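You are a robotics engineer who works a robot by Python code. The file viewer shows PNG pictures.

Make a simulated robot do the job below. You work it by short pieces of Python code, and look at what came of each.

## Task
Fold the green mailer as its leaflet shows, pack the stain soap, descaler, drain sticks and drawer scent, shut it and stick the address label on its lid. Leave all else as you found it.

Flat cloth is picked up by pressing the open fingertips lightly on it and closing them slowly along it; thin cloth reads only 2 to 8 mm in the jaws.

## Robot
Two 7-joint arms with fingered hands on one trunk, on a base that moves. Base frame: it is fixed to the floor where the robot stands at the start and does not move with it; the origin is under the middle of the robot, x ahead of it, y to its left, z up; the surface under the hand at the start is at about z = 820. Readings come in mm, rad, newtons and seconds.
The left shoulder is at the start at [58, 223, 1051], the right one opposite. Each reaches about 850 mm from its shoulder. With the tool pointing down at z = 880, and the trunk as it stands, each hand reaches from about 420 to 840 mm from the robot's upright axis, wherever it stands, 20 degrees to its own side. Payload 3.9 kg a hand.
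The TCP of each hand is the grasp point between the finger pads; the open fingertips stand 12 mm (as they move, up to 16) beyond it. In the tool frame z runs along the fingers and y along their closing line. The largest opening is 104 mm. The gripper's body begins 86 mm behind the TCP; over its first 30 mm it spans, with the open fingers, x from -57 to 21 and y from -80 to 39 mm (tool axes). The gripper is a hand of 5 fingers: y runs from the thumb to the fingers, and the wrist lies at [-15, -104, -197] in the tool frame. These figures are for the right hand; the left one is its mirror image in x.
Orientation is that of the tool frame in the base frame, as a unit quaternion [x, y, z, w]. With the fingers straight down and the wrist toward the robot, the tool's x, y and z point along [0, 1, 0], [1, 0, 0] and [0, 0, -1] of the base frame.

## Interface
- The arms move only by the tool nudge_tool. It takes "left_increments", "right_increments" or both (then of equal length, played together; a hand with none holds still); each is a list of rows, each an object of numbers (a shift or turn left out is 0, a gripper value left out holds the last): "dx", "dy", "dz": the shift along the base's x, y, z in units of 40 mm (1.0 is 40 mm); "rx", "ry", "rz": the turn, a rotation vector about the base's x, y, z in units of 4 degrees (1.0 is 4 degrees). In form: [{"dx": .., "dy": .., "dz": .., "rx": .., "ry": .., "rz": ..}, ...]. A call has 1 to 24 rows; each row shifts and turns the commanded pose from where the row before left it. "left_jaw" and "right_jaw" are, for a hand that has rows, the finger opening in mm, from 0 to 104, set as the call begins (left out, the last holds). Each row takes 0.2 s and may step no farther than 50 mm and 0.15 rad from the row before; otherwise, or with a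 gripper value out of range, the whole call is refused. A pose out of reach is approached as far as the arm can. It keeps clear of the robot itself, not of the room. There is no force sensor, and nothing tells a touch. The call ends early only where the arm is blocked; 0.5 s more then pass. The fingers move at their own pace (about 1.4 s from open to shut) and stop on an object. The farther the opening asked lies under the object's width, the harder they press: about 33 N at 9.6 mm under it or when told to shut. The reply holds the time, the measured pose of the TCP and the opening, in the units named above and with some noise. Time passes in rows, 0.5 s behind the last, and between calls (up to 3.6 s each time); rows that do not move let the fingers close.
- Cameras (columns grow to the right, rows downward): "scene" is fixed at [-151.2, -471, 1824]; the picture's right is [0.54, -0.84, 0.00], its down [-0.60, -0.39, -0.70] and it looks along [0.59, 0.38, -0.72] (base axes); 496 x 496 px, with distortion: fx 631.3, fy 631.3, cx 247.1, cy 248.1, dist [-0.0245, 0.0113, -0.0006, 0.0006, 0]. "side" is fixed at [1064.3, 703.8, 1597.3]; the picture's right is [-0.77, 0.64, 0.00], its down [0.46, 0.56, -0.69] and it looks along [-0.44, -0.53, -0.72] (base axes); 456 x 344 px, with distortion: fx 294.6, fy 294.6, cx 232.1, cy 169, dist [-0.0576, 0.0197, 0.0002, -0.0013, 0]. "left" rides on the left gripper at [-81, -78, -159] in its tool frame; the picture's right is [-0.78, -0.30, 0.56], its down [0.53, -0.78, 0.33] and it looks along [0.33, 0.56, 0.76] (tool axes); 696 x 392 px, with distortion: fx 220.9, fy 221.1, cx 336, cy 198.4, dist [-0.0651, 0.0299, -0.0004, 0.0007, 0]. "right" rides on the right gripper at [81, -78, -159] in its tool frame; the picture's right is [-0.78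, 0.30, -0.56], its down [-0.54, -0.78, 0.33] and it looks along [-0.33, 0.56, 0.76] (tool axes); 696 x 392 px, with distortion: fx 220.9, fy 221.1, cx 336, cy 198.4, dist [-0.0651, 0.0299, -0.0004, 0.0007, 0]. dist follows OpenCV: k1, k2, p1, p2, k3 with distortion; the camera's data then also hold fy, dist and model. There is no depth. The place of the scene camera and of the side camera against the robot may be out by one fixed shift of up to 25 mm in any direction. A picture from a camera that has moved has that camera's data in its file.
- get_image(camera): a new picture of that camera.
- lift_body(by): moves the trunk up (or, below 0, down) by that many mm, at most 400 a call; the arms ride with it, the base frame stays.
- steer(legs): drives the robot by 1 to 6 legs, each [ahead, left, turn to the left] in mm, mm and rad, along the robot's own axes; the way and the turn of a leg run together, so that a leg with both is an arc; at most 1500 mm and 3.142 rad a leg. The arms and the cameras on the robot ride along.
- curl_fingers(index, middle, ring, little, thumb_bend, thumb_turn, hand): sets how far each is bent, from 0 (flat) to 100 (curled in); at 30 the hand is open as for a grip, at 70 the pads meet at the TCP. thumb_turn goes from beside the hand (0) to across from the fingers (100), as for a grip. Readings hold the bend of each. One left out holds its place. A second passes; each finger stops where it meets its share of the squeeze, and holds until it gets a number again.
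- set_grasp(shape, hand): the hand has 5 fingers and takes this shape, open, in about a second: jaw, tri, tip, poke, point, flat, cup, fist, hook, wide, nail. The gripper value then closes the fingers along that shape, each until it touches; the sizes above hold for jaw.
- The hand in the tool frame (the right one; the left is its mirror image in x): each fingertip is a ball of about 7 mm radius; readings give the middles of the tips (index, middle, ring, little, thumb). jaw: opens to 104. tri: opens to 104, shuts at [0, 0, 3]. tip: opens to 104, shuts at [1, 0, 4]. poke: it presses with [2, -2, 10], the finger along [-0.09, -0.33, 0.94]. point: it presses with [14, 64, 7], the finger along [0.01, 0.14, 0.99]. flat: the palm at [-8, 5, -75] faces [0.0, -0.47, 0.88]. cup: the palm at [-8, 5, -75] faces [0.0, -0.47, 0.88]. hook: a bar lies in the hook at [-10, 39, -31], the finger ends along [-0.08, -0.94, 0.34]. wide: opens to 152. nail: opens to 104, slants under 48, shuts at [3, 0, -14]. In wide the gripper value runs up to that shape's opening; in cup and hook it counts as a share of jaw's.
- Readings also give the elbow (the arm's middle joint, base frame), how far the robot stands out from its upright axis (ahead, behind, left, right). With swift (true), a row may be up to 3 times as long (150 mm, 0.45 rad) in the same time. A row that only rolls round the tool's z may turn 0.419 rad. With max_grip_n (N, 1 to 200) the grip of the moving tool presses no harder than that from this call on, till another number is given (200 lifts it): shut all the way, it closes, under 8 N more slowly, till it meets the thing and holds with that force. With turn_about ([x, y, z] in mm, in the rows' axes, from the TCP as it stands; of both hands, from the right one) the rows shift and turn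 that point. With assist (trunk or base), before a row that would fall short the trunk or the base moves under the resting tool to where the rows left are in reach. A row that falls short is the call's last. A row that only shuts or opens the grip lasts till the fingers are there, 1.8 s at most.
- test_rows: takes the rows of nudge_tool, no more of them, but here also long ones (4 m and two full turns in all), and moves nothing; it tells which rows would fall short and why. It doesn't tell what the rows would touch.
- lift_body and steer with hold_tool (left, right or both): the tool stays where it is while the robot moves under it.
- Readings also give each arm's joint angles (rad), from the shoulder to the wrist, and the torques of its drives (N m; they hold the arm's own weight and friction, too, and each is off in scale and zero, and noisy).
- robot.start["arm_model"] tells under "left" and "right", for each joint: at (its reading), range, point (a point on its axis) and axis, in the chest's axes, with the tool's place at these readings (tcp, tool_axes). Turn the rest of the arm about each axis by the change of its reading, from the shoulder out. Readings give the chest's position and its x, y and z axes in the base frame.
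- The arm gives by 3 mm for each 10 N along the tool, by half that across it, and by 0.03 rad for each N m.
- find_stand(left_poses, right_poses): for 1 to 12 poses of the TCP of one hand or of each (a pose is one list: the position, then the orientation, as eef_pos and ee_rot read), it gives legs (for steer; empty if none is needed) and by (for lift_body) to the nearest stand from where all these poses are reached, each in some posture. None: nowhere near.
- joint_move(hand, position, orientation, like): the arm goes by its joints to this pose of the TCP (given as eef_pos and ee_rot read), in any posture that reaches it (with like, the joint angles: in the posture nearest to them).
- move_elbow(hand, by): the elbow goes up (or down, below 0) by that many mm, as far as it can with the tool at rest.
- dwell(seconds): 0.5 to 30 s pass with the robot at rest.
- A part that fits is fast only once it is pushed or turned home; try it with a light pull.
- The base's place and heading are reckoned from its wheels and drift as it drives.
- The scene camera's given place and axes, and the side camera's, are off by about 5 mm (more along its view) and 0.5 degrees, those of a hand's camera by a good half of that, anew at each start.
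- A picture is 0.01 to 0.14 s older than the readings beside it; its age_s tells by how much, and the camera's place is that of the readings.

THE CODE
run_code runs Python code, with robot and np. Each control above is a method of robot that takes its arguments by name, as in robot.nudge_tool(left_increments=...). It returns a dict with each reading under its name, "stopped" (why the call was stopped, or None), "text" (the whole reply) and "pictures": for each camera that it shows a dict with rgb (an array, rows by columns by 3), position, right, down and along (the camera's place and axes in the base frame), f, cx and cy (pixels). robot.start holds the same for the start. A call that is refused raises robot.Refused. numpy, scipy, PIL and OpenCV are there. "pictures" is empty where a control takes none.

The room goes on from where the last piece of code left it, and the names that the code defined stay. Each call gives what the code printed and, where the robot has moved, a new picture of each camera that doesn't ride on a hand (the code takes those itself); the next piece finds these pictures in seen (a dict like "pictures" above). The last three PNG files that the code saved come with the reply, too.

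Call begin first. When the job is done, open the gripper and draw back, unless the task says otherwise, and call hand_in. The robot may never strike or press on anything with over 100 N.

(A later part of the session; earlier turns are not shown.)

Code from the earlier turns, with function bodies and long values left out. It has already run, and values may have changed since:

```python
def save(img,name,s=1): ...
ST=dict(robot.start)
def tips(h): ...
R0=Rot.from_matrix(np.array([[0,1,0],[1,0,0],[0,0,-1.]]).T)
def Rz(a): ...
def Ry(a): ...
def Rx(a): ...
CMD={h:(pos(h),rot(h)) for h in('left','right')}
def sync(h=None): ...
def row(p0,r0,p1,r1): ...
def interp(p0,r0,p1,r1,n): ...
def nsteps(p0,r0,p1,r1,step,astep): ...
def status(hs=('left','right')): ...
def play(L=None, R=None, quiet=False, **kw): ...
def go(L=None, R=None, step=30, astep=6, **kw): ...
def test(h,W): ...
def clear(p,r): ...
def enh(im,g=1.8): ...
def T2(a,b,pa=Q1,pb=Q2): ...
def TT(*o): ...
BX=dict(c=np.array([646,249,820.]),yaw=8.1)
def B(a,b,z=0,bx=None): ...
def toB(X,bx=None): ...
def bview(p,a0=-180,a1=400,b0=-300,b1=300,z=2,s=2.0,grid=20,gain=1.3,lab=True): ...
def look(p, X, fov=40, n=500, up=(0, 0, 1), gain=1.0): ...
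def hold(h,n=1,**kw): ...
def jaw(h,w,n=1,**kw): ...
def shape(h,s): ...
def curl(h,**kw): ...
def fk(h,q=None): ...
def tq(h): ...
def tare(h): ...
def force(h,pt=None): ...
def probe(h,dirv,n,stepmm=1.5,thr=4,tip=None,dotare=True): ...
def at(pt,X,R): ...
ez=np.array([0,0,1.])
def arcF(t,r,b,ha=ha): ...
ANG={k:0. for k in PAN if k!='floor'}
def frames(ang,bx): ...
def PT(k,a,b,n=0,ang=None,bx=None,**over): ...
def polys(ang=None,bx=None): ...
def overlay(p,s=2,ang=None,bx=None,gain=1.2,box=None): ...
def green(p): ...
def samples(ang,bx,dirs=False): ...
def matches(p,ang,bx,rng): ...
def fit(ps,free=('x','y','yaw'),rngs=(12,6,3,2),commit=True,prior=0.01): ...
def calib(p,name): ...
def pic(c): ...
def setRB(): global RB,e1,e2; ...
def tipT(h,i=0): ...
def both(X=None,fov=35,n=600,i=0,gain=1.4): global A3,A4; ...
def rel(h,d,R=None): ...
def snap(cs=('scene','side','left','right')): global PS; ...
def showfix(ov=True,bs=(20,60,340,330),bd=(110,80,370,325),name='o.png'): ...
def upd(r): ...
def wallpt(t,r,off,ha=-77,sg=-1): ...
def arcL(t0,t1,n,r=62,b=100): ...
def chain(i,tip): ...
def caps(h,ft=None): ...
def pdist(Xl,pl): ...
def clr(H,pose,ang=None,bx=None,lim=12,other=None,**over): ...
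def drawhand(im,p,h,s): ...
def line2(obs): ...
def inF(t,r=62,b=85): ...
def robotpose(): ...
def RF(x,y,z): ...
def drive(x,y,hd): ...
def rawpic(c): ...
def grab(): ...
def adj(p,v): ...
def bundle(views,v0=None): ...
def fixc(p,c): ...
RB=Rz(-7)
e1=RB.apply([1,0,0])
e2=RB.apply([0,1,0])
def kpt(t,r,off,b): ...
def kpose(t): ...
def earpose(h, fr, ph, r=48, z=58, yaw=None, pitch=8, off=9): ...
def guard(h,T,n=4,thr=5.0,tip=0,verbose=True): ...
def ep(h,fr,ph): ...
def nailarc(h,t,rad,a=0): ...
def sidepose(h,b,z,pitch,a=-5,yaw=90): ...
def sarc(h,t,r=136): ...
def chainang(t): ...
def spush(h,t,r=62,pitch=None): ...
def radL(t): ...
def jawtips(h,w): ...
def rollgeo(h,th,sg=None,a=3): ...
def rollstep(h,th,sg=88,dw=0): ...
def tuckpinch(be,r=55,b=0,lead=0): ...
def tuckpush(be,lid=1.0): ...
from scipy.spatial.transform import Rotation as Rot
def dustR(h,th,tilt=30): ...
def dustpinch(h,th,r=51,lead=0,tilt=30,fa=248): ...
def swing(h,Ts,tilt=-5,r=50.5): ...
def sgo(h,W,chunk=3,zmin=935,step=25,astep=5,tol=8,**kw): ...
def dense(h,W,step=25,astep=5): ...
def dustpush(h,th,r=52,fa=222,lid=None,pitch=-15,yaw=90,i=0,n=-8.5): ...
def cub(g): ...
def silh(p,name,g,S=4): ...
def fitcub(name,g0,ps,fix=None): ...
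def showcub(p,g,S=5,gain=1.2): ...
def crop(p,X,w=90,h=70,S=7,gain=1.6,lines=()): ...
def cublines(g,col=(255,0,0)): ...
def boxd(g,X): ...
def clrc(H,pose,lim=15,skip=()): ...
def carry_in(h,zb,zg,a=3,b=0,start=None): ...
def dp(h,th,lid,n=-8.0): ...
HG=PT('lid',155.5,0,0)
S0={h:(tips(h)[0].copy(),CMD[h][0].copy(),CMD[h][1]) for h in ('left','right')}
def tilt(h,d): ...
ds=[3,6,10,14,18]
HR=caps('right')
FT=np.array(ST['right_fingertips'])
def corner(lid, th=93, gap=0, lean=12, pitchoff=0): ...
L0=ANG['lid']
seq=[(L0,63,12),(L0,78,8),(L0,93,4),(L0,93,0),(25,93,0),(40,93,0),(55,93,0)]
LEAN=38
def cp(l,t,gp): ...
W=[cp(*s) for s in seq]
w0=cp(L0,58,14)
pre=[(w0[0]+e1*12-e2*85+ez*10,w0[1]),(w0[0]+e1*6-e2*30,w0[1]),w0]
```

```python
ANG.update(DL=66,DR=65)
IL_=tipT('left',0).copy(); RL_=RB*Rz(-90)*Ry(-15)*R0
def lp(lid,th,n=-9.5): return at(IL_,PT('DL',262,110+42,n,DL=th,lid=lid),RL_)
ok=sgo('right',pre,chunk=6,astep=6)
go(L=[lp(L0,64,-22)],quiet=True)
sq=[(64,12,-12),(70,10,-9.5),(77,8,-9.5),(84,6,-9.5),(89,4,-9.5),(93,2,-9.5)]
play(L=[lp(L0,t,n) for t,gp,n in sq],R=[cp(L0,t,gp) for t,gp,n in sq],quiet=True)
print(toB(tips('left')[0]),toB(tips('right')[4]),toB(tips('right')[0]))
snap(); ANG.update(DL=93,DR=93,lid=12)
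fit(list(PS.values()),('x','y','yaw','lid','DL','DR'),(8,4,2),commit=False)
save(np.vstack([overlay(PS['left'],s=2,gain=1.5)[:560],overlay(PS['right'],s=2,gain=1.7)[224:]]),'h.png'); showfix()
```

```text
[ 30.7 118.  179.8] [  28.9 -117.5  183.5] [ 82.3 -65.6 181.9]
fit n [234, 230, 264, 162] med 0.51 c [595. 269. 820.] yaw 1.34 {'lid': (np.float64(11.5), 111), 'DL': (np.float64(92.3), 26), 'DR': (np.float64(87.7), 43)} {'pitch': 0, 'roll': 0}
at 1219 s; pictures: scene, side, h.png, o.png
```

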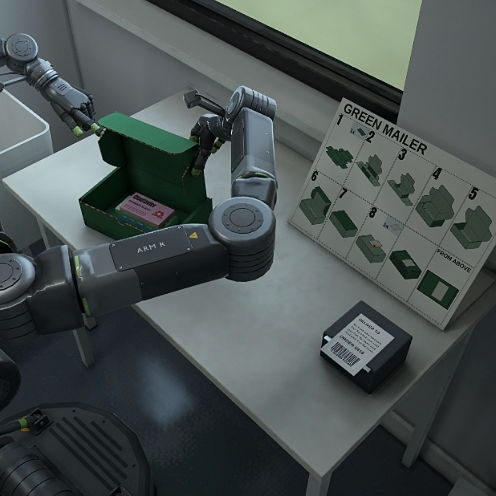

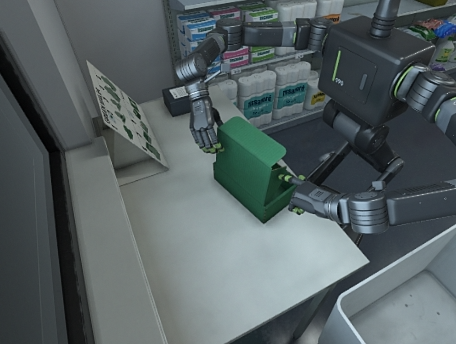

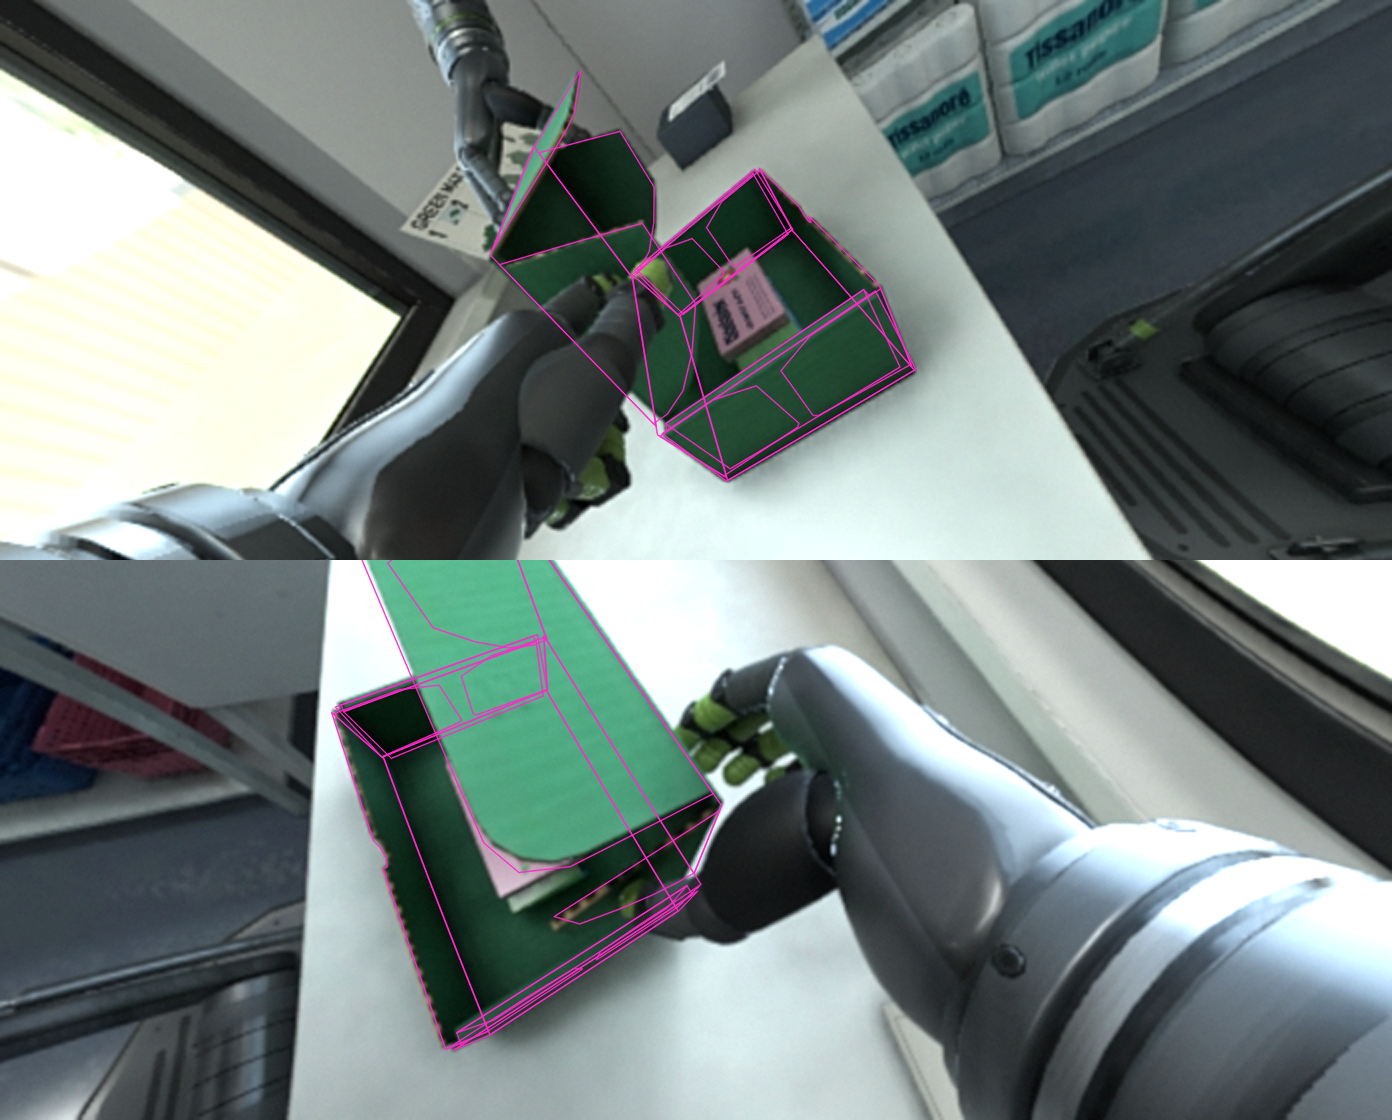

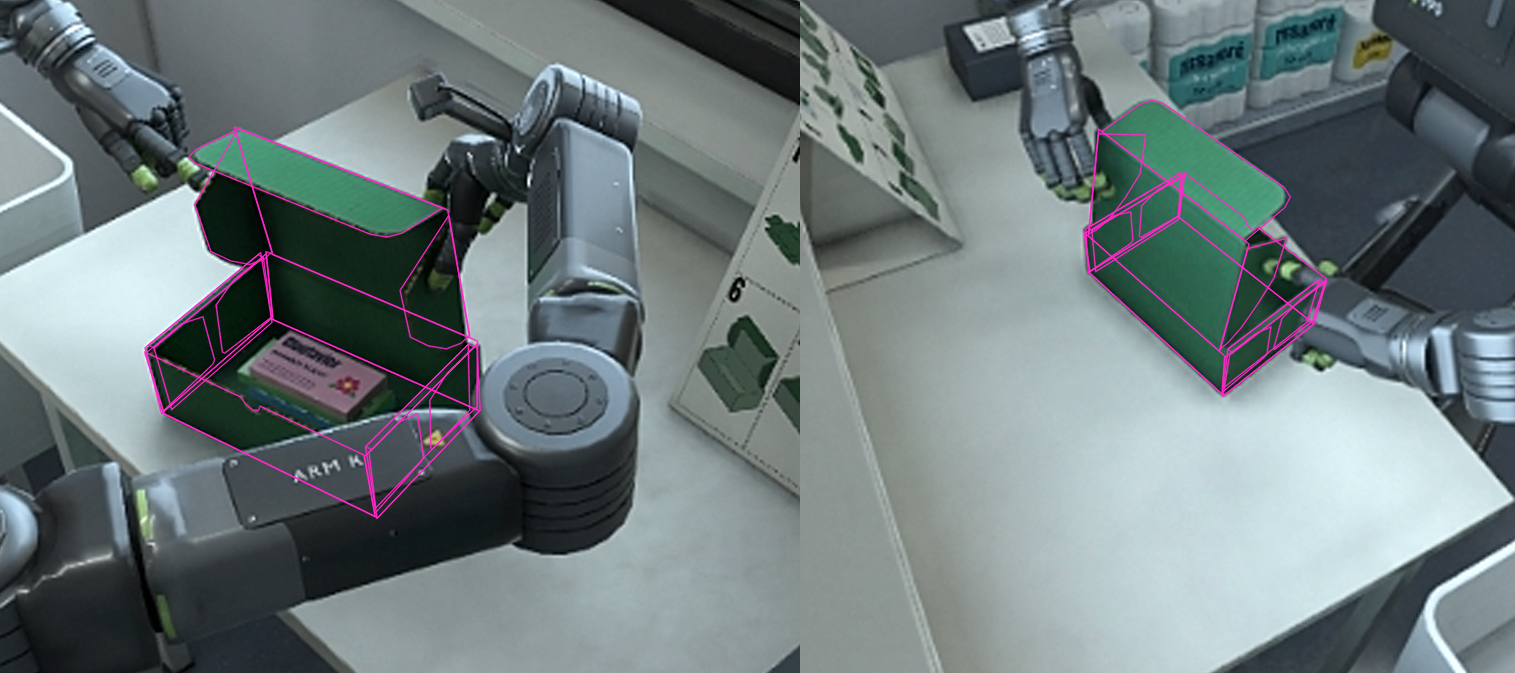

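```python
sq=[(L0,95,1),(L0+1,97,0),(14,97,0),(17,97,0),(20,97,0),(24,97,0),(28,97,0),(32,97,0)]
play(L=[lp(l,93.5) for l,t,gp in sq],R=[cp(l,t,gp) for l,t,gp in sq],quiet=True)
print(toB(tips('left')[0]),toB(tips('right')[4]),toB(tips('right')[0]))
snap(); ANG.update(DL=93,DR=93,lid=29); BX0=dict(BX)
fit(list(PS.values()),('x','y','yaw','lid','DL','DR'),(14,8,4,2))
save(np.vstack([overlay(PS['left'],s=2,gain=1.5)[:560],overlay(PS['right'],s=2,gain=1.7)[224:]]),'h.png'); showfix()
```

```text
[ -6.3 118.  152.7] [  -7.1 -111.   156.9] [ 42.4 -59.1 175.2]
fit n [270, 248, 250, 163] med 0.61 c [588.5 267.3 820. ] yaw 0.01 {'lid': (np.float64(25.2), 99), 'DL': (np.float64(91.7), 31), 'DR': (np.float64(89.3), 32)} {'pitch': 0, 'roll': 0}
at 1221 s; pictures: scene, side, h.png, o.png
```

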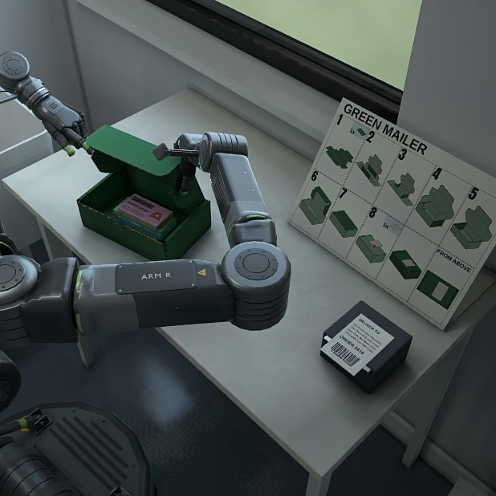

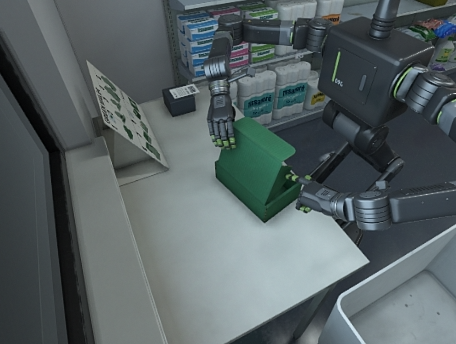

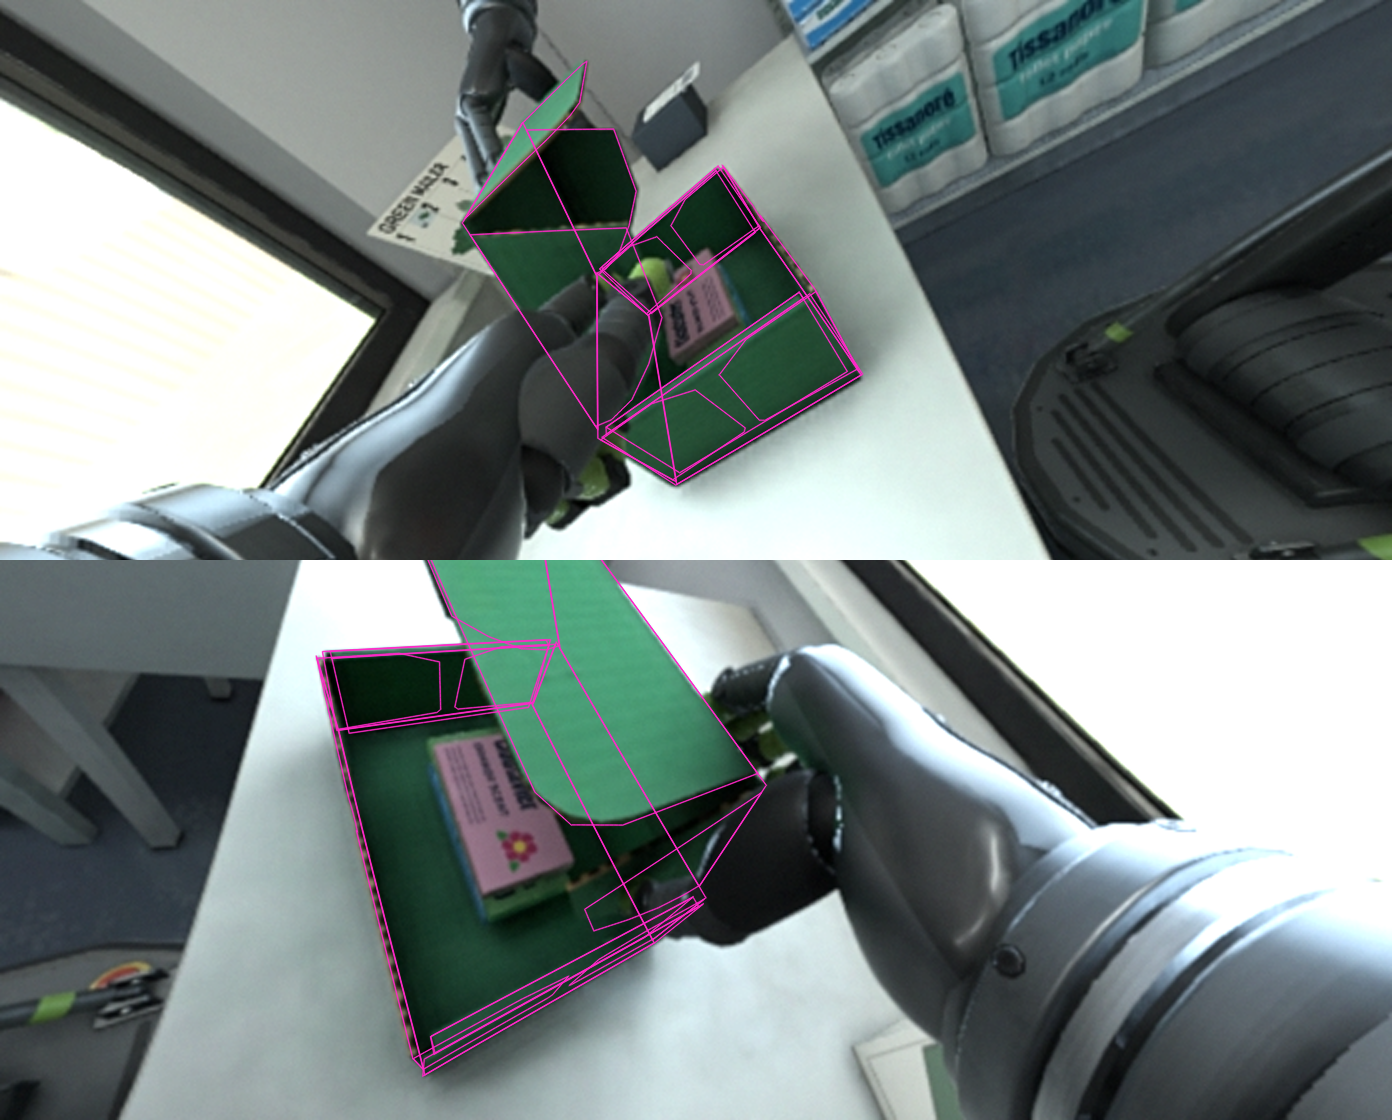

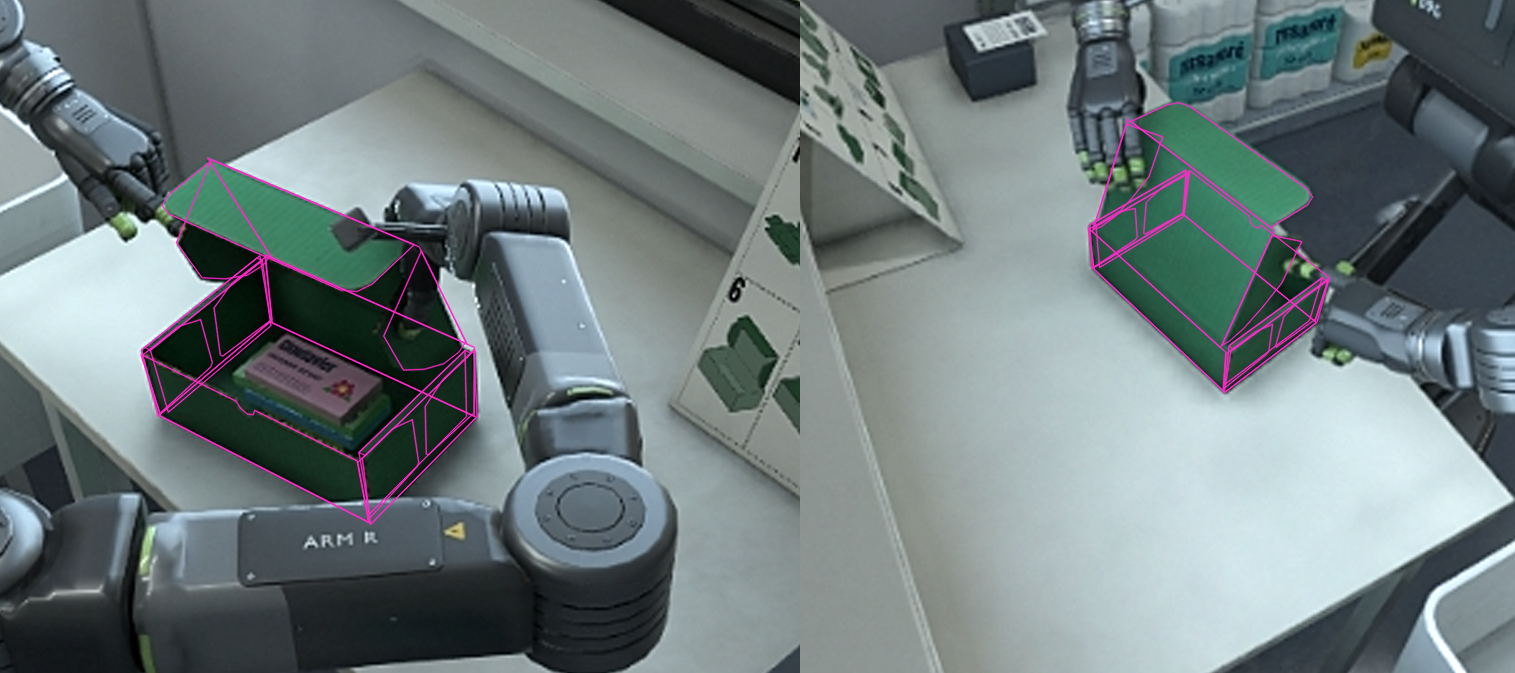

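```python
setRB()
def lp(lid,th,n=-9.5,r=47): return at(IL_,PT('DL',262,110+r,n,DL=th,lid=lid),RB*Rz(-90)*Ry(-15)*R0)
print(toB(cp(27,95,0)[0]),toB(CMD['right'][0]),toB(lp(27,93.5)[0]),toB(CMD['left'][0]))
sq=[29,32,35,38,41,44,47]
go(L=[lp(l,93.5) for l in sq],R=[cp(l,95,0) for l in sq],quiet=True)
print(toB(tips('left')[0]),toB(tips('right')[4]),toB(tips('right')[0]))
snap(); ANG.update(DL=93,DR=95,lid=43)
fit(list(PS.values()),('x','y','yaw','lid','DL'),(14,8,4,2))
save(np.vstack([overlay(PS['left'],s=2,gain=1.5)[:560],overlay(PS['right'],s=2,gain=1.7)[224:]]),'h.png'); showfix()
```

```text
[ 27.5 -91.4 173.9] [ 27.2 -88.7 168.7] [  9.2 203.4 111.6] [  9.6 204.8 106.2]
[-24.9 116.7 124.5] [ -22.6 -115.2  133.8] [ 19.9 -61.5 163.1]
fit n [236, 244, 215, 202] med 0.45 c [579.7 266.1 820. ] yaw -1.25 {'lid': (np.float64(39.7), 90), 'DL': (np.float64(84.0), 31)} {'pitch': 0, 'roll': 0}
at 1223 s; pictures: scene, side, h.png, o.png
```

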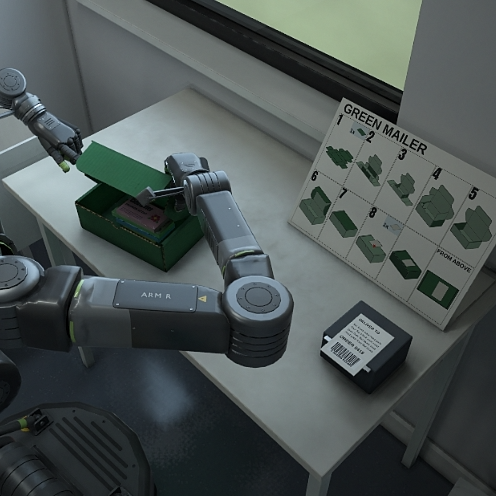

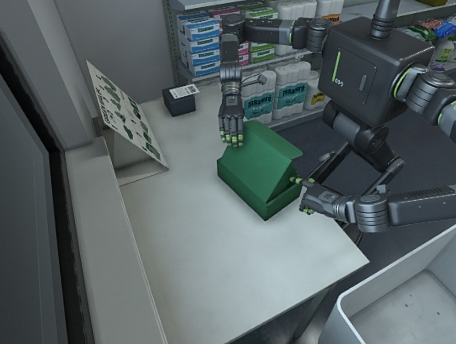

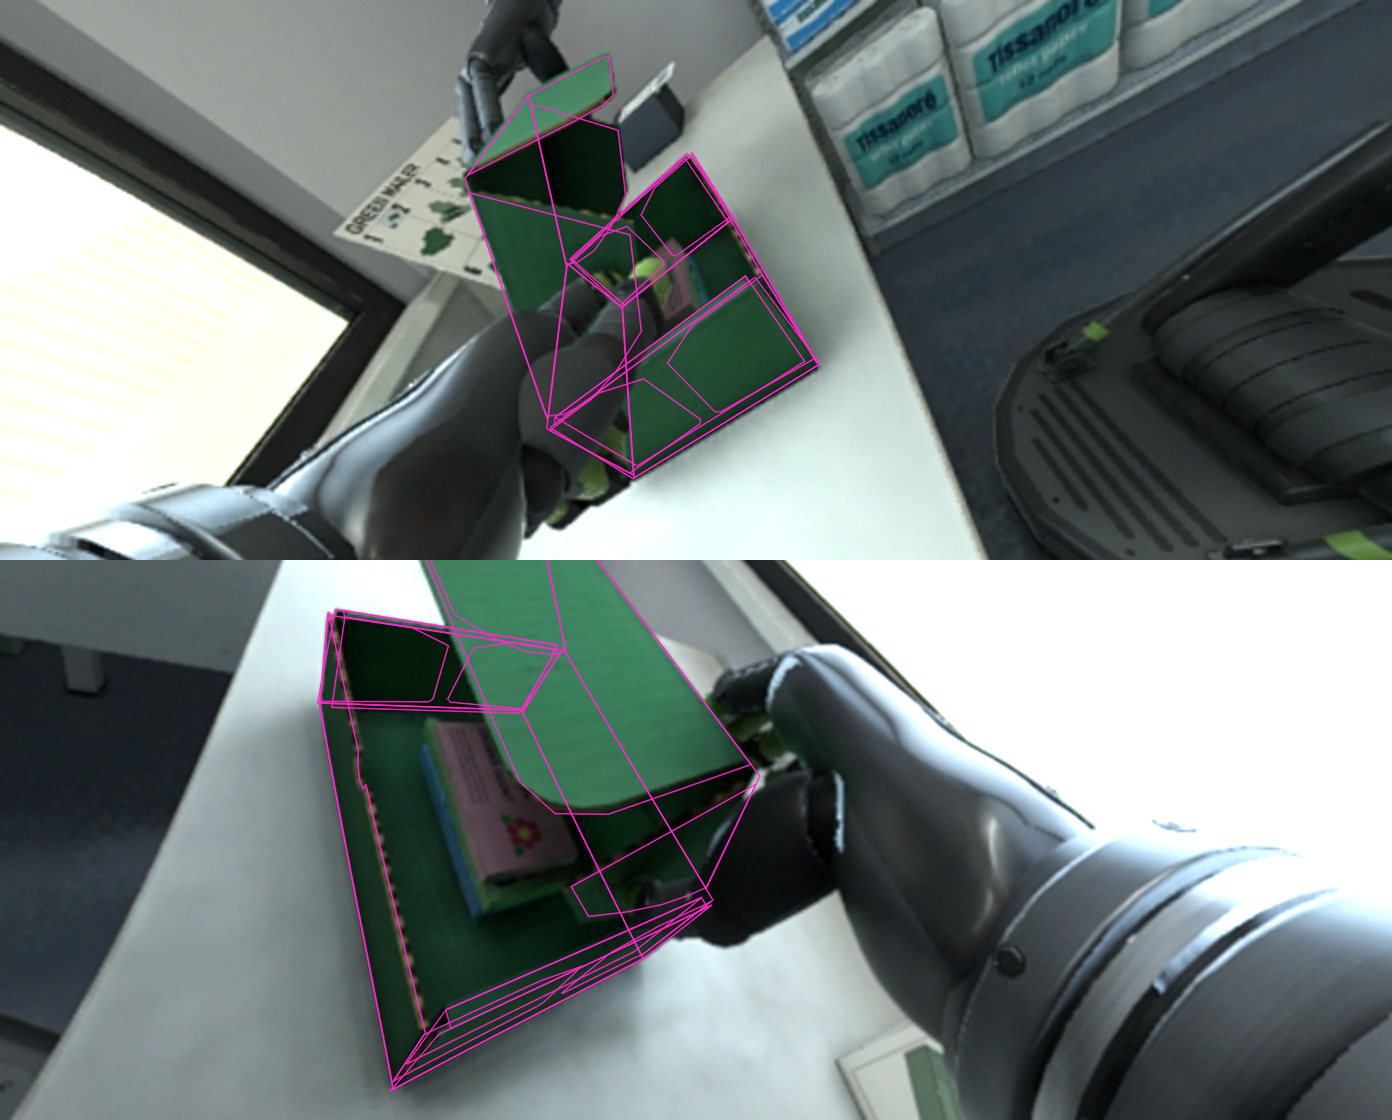

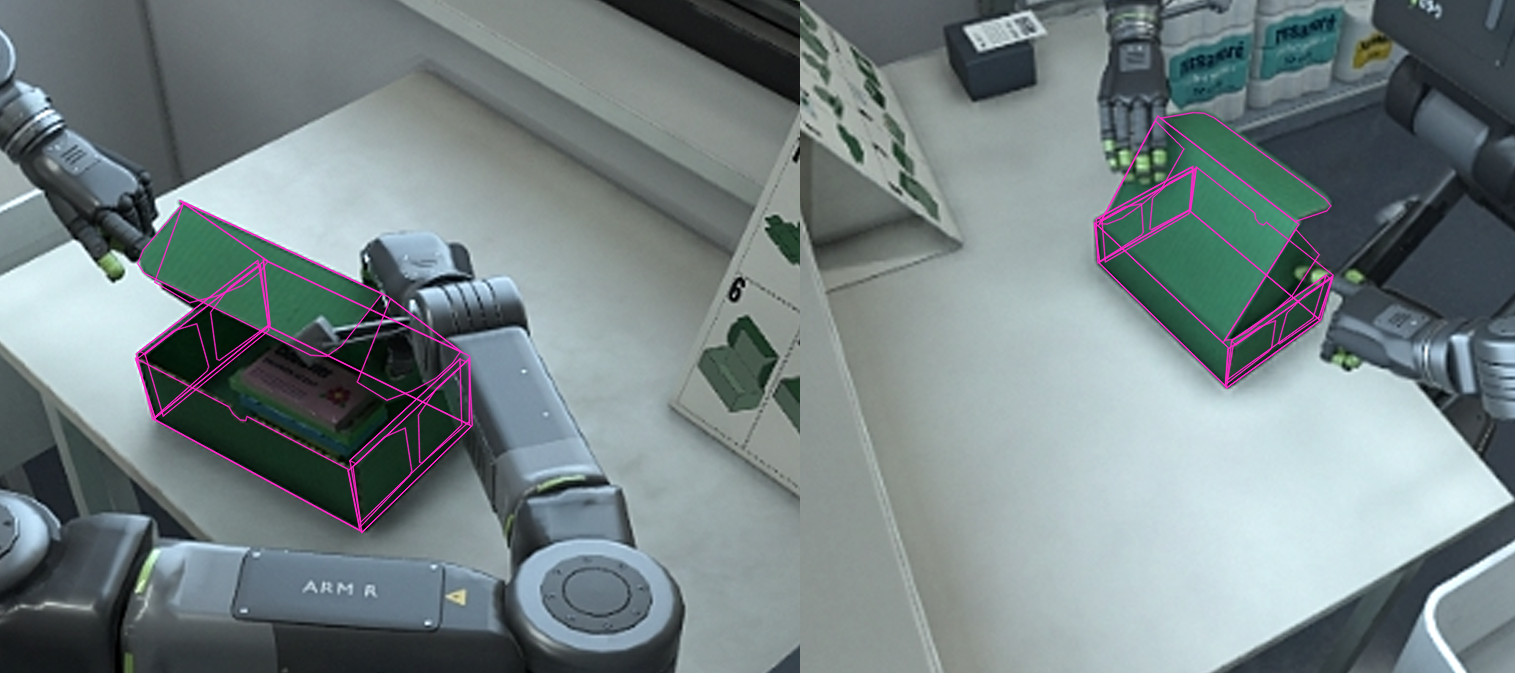

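```python
setRB(); ANG['DL']=93
sq=[43,46,49,52,55,58]
def back(p,d): return (p[0]+e1*d,p[1])
go(L=[back(lp(l,93,r=45),(l-40)*0.15) for l in sq],R=[back(cp(l,94,-1),(l-40)*0.15) for l in sq],quiet=True)
print(toB(tips('left')[0]),toB(tips('right')[4]),toB(tips('right')[0])); status()
snap(); ANG.update(DL=93,DR=95,lid=55)
fit(list(PS.values()),('x','y','yaw','lid'),(14,8,4,2))
save(np.vstack([overlay(PS['left'],s=2,gain=1.5)[:560],overlay(PS['right'],s=2,gain=1.7)[224:]]),'h.png'); showfix()
```

```text
[-26.8 117.9 105.7] [ -29.5 -116.3  112.5] [  4.4 -61.5 148.3]
left pos [568.2 470.6 877.6] err [-0.3  0.2 -0.4] aerr [-0.2  0.4  0.4] w 38.8 elbow [ 368.6  802.  1152.7] q [1.64, 1.21, -1.96, 1.81, 2.47, -0.77, -1.41]
right pos [566.5 175.2 953.4] err [-0.9  0.5  1.7] aerr [ 0.   0.2 -0. ] w 57.1 elbow [ 260.7 -211.  1109.3] q [1.34, 1.03, -1.54, 2.13, 0.98, -0.31, 0.34]
fit n [181, 270, 176, 209] med 0.46 c [572.2 267.2 820. ] yaw -3.48 {'lid': (np.float64(51.0), 82)} {'pitch': 0, 'roll': 0}
at 1224 s; pictures: scene, side, h.png, o.png
```

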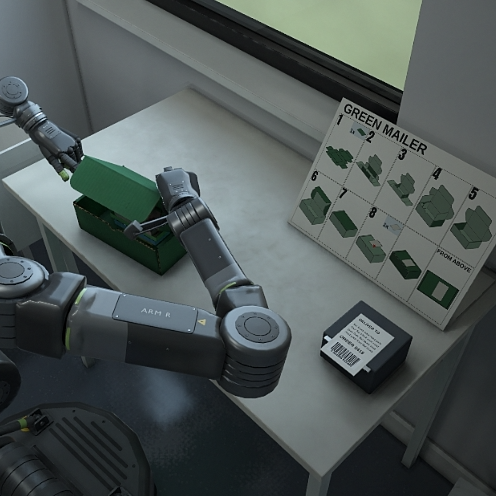

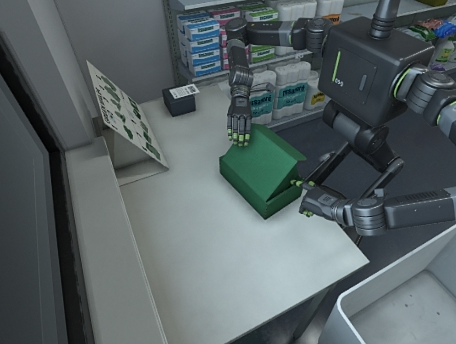

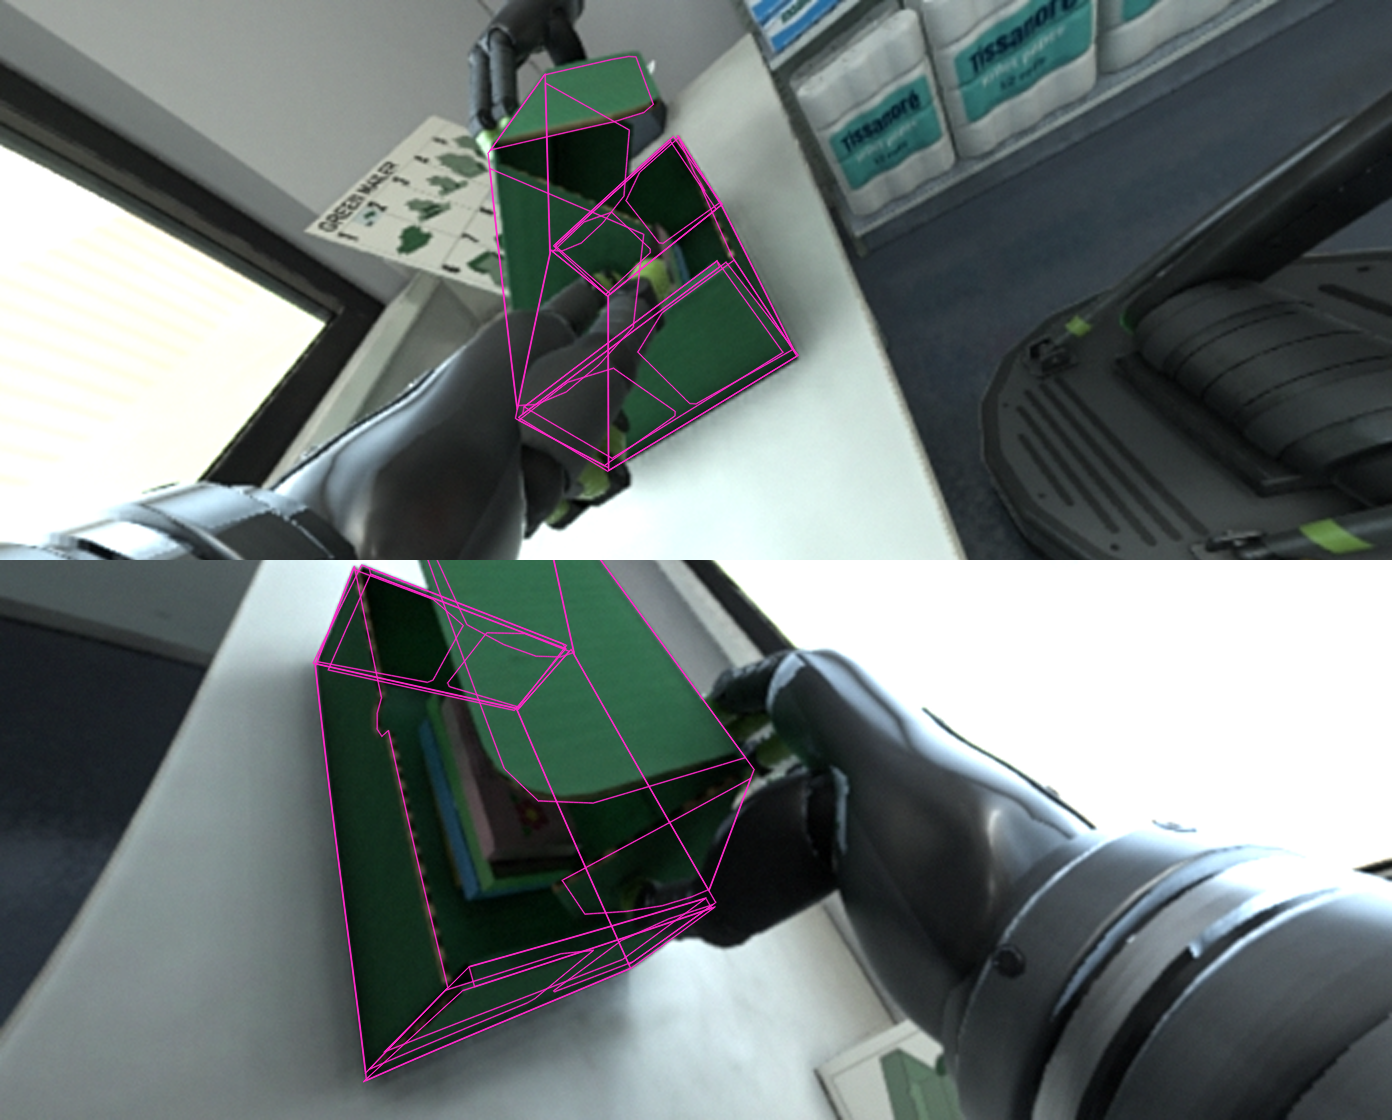

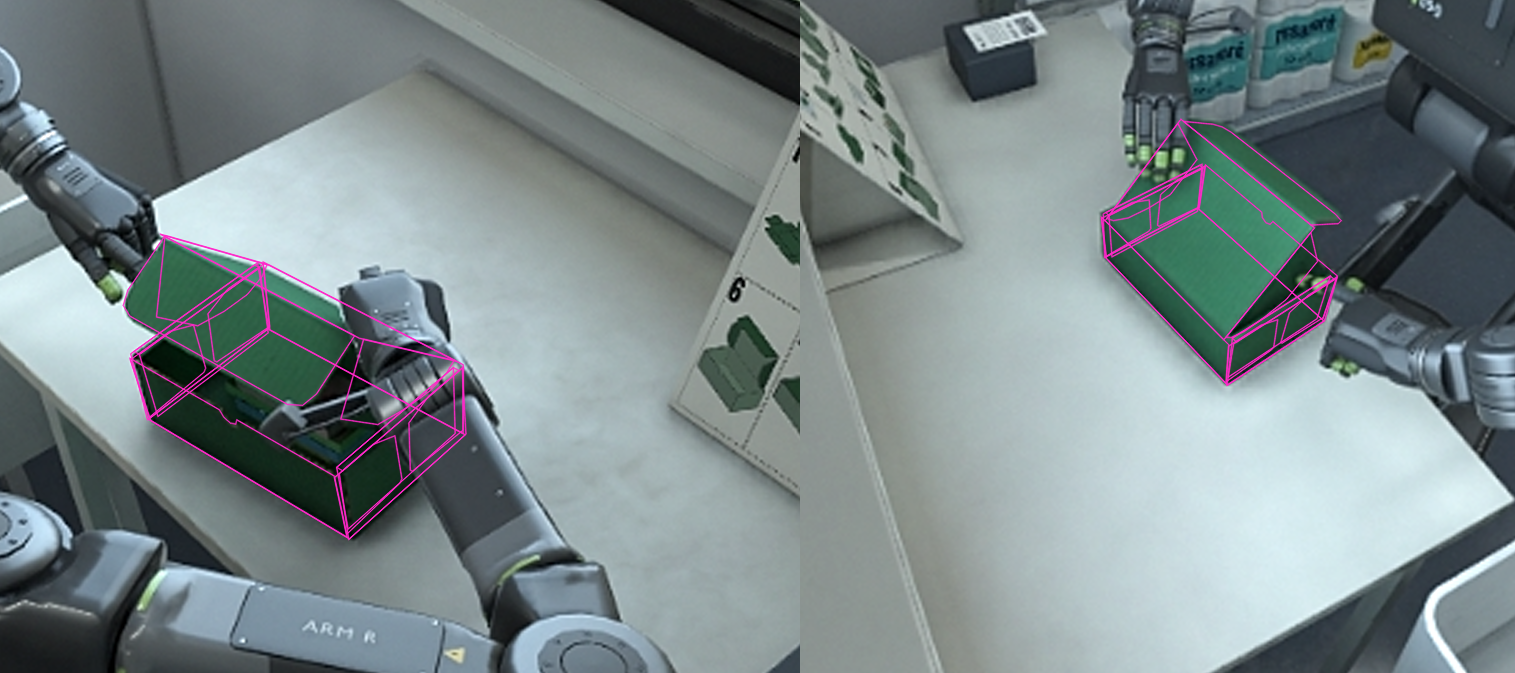

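```python
setRB()
go(L=[rel('left',e2*14),rel('left',e2*60+ez*25)],quiet=True,step=10)
c=CMD['right']; nl=PT('lid',266,0,-1)-PT('lid',266,0,0)
ok=sgo('right',[(c[0]-e2*12+nl*3,c[1]),(c[0]-e2*25+nl*22,c[1]),(c[0]-e2*45+nl*50+ez*15,c[1]),(B(-10,-170,230),RB*Rz(35)*Ry(-10)*R0)],chunk=4,step=12)
snap(); ANG.update(DL=89,DR=89,lid=42)
fit(list(PS.values()),('x','y','yaw','lid'),(20,12,6,3)); fit(list(PS.values()),('x','y','yaw','lid','tuck','F','DL','DR'),(6,3,2)); setRB()
save(np.vstack([overlay(PS['left'],s=2,gain=1.5)[:560],overlay(PS['right'],s=2,gain=1.7)[:560]]),'h.png'); showfix()
```

```text
fit n [269, 297, 241, 309] med 0.6 c [571.9 265.8 820. ] yaw -3.8 {'lid': (np.float64(41.2), 139)} {'pitch': 0, 'roll': 0}
fit n [256, 291, 227, 292] med 0.52 c [572.  265.7 820. ] yaw -3.75 {'lid': (np.float64(41.2), 126), 'tuck': (np.float64(69.3), 177), 'F': (np.float64(85.7), 108), 'DL': (np.float64(86.3), 55), 'DR': (np.float64(86.7), 40)} {'pitch': 0, 'roll': 0}
at 1232 s; pictures: scene, side, h.png, o.png
```

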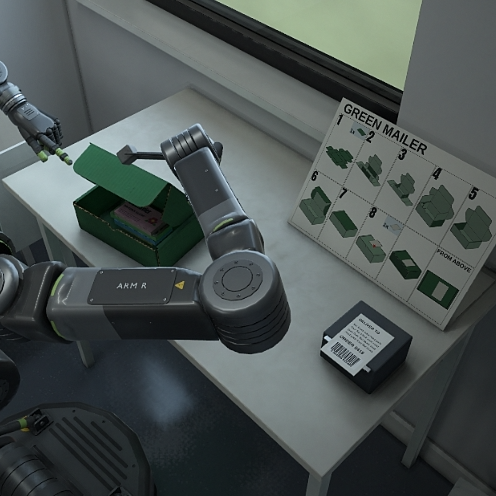

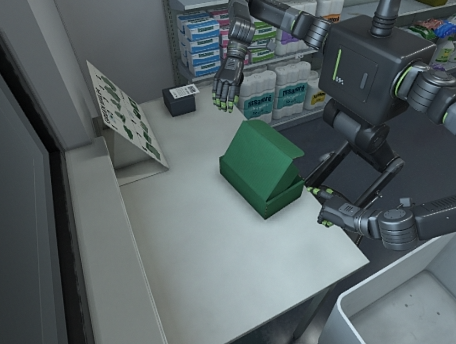

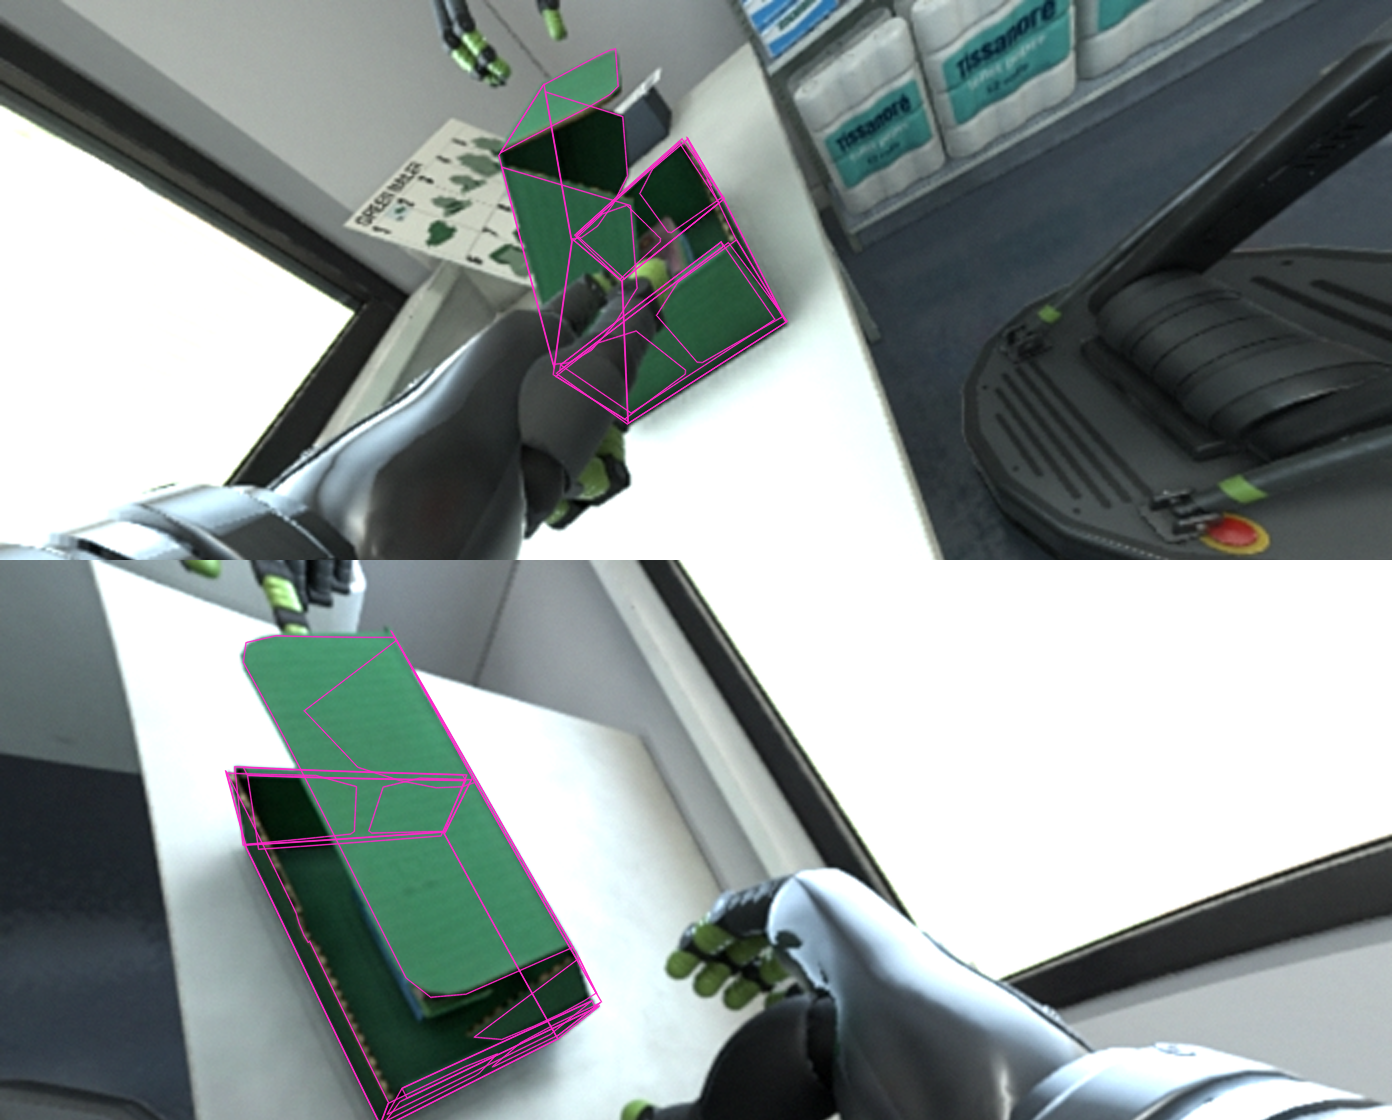

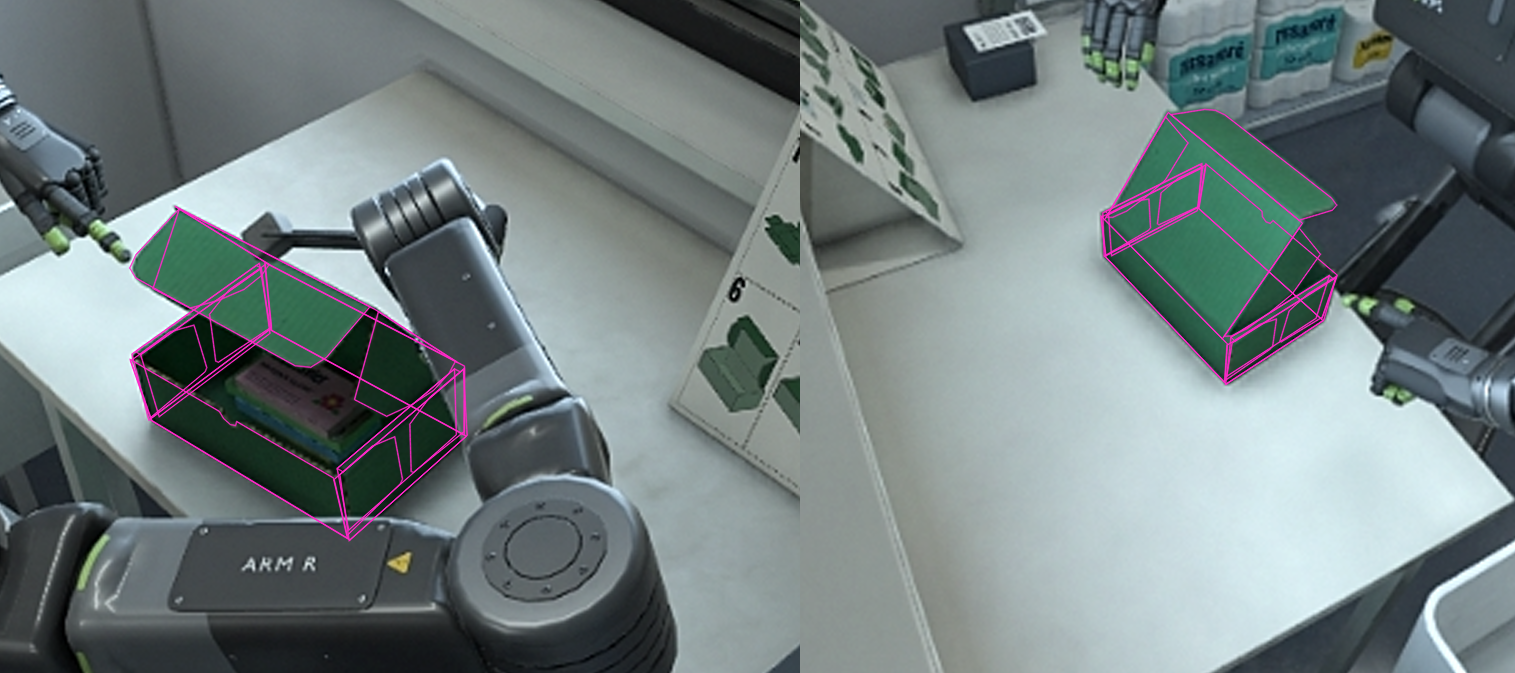

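```python
def book(lid,th,gf=0,gt=0,r=50,rho=103,b=0):
    Xt=PT('tuck',307+r,b,-(8.2+gt),lid=lid,tuck=th); Xf=PT('lid',155.5+rho,b,-(8.2+gf),lid=lid)
    v=Xf-Xt; D=np.linalg.norm(v); w=D-14.5
    pitch=-np.degrees(np.arctan2(v[2],v@e1))+1.0
    R=RB*Ry(pitch)*R0
    return at(np.array([0,-D/2,2.8]),Xt,R),w,pitch
L1=ANG['lid']
SQ=[(L1,69,10,8),(L1,69,0,1),(46,75,0,0),(51,82,0,0),(56,90,0,0),(60,98,0,0),(63,103,0,0),(67,103,0,0),(70,102,0,0)]
WBk=[]
for s in SQ:
    ps,w,pt=book(*s); WBk.append(ps); H=caps('right',jawtips('right',w))
    print(s,toB(ps[0]),'w',round(w),'pitch',round(pt),'tip',toB(PT('tuck',379,0,0,lid=s[0],tuck=s[1])),clr(H,ps,lim=8,lid=s[0],tuck=s[1]))
pre=[(WBk[0][0]+ez*55-e2*60,RB*Rz(10)*Ry(10)*R0),(WBk[0][0]+ez*35,WBk[0][1])]
H=caps('right',jawtips('right',96))
for w in dense('right',pre+WBk[:1],15,8):
    c=clr(H,w,lim=10)
    if c: print(toB(w[0]),c)
print(test('right',pre+WBk)['text'][:300])
```

```text
(np.float64(41.22678071228434), 69, 10, 8) [-12.9   0.  189.3] w 86 pitch 18 tip [-78.3  -0.  180.3] {'lid': (7, 'mi2')}
(np.float64(41.22678071228434), 69, 0, 1) [-15.9  -0.  182.9] w 77 pitch 19 tip [-78.3  -0.  180.3] {'lid': (-3, 'mi2'), 'tuck': (1, 'th2')}
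(46, 75, 0, 0) [-23.4   0.  171.4] w 74 pitch 11 tip [-83.   -0.  159.7] {'lid': (-3, 'mi2'), 'tuck': (0, 'th2')}
(51, 82, 0, 0) [-29.7   0.  159.1] w 71 pitch 2 tip [-84.3  -0.  137.8] {'lid': (-2, 'mi2'), 'tuck': (0, 'th2')}
(56, 90, 0, 0) [-34.1   0.  146.3] w 67 pitch -7 tip [-81.2  -0.  116.3] {'lid': (-2, 'mi2'), 'tuck': (0, 'th2')}
(60, 98, 0, 0) [-35.9   0.  135.8] w 63 pitch -15 tip [-74.7   0.   99.8] {'lid': (-2, 'mi2'), 'tuck': (0, 'th2')}
(63, 103, 0, 0) [-36.9   0.  128.4] w 60 pitch -20 tip [-69.6  -0.   89.4] {'lid': (-2, 'mi2'), 'tuck': (0, 'th2')}
(67, 103, 0, 0) [-40.   -0.  119.9] w 60 pitch -24 tip [-69.9  -0.   78.7] {'lid': (-2, 'mi2'), 'tuck': (0, 'th2')}
(70, 102, 0, 0) [-42.3  -0.  113.6] w 60 pitch -27 tip [-70.9  -0.   71. ] {'lid': (-2, 'mi2'), 'tuck': (0, 'th2')}
[-12.9   0.  189.3] {'lid': (10, 'mi2')}
every row is in reach
right fingertips at the last pose, as now bent (base frame): [[565.0, 275.0, 946.0], [563.0, 257.0, 946.0], [561.0, 241.0, 950.0], [557.0, 225.0, 962.0], [499.0, 272.0, 914.0]]
at 1232 s; pictures: scene, side
```

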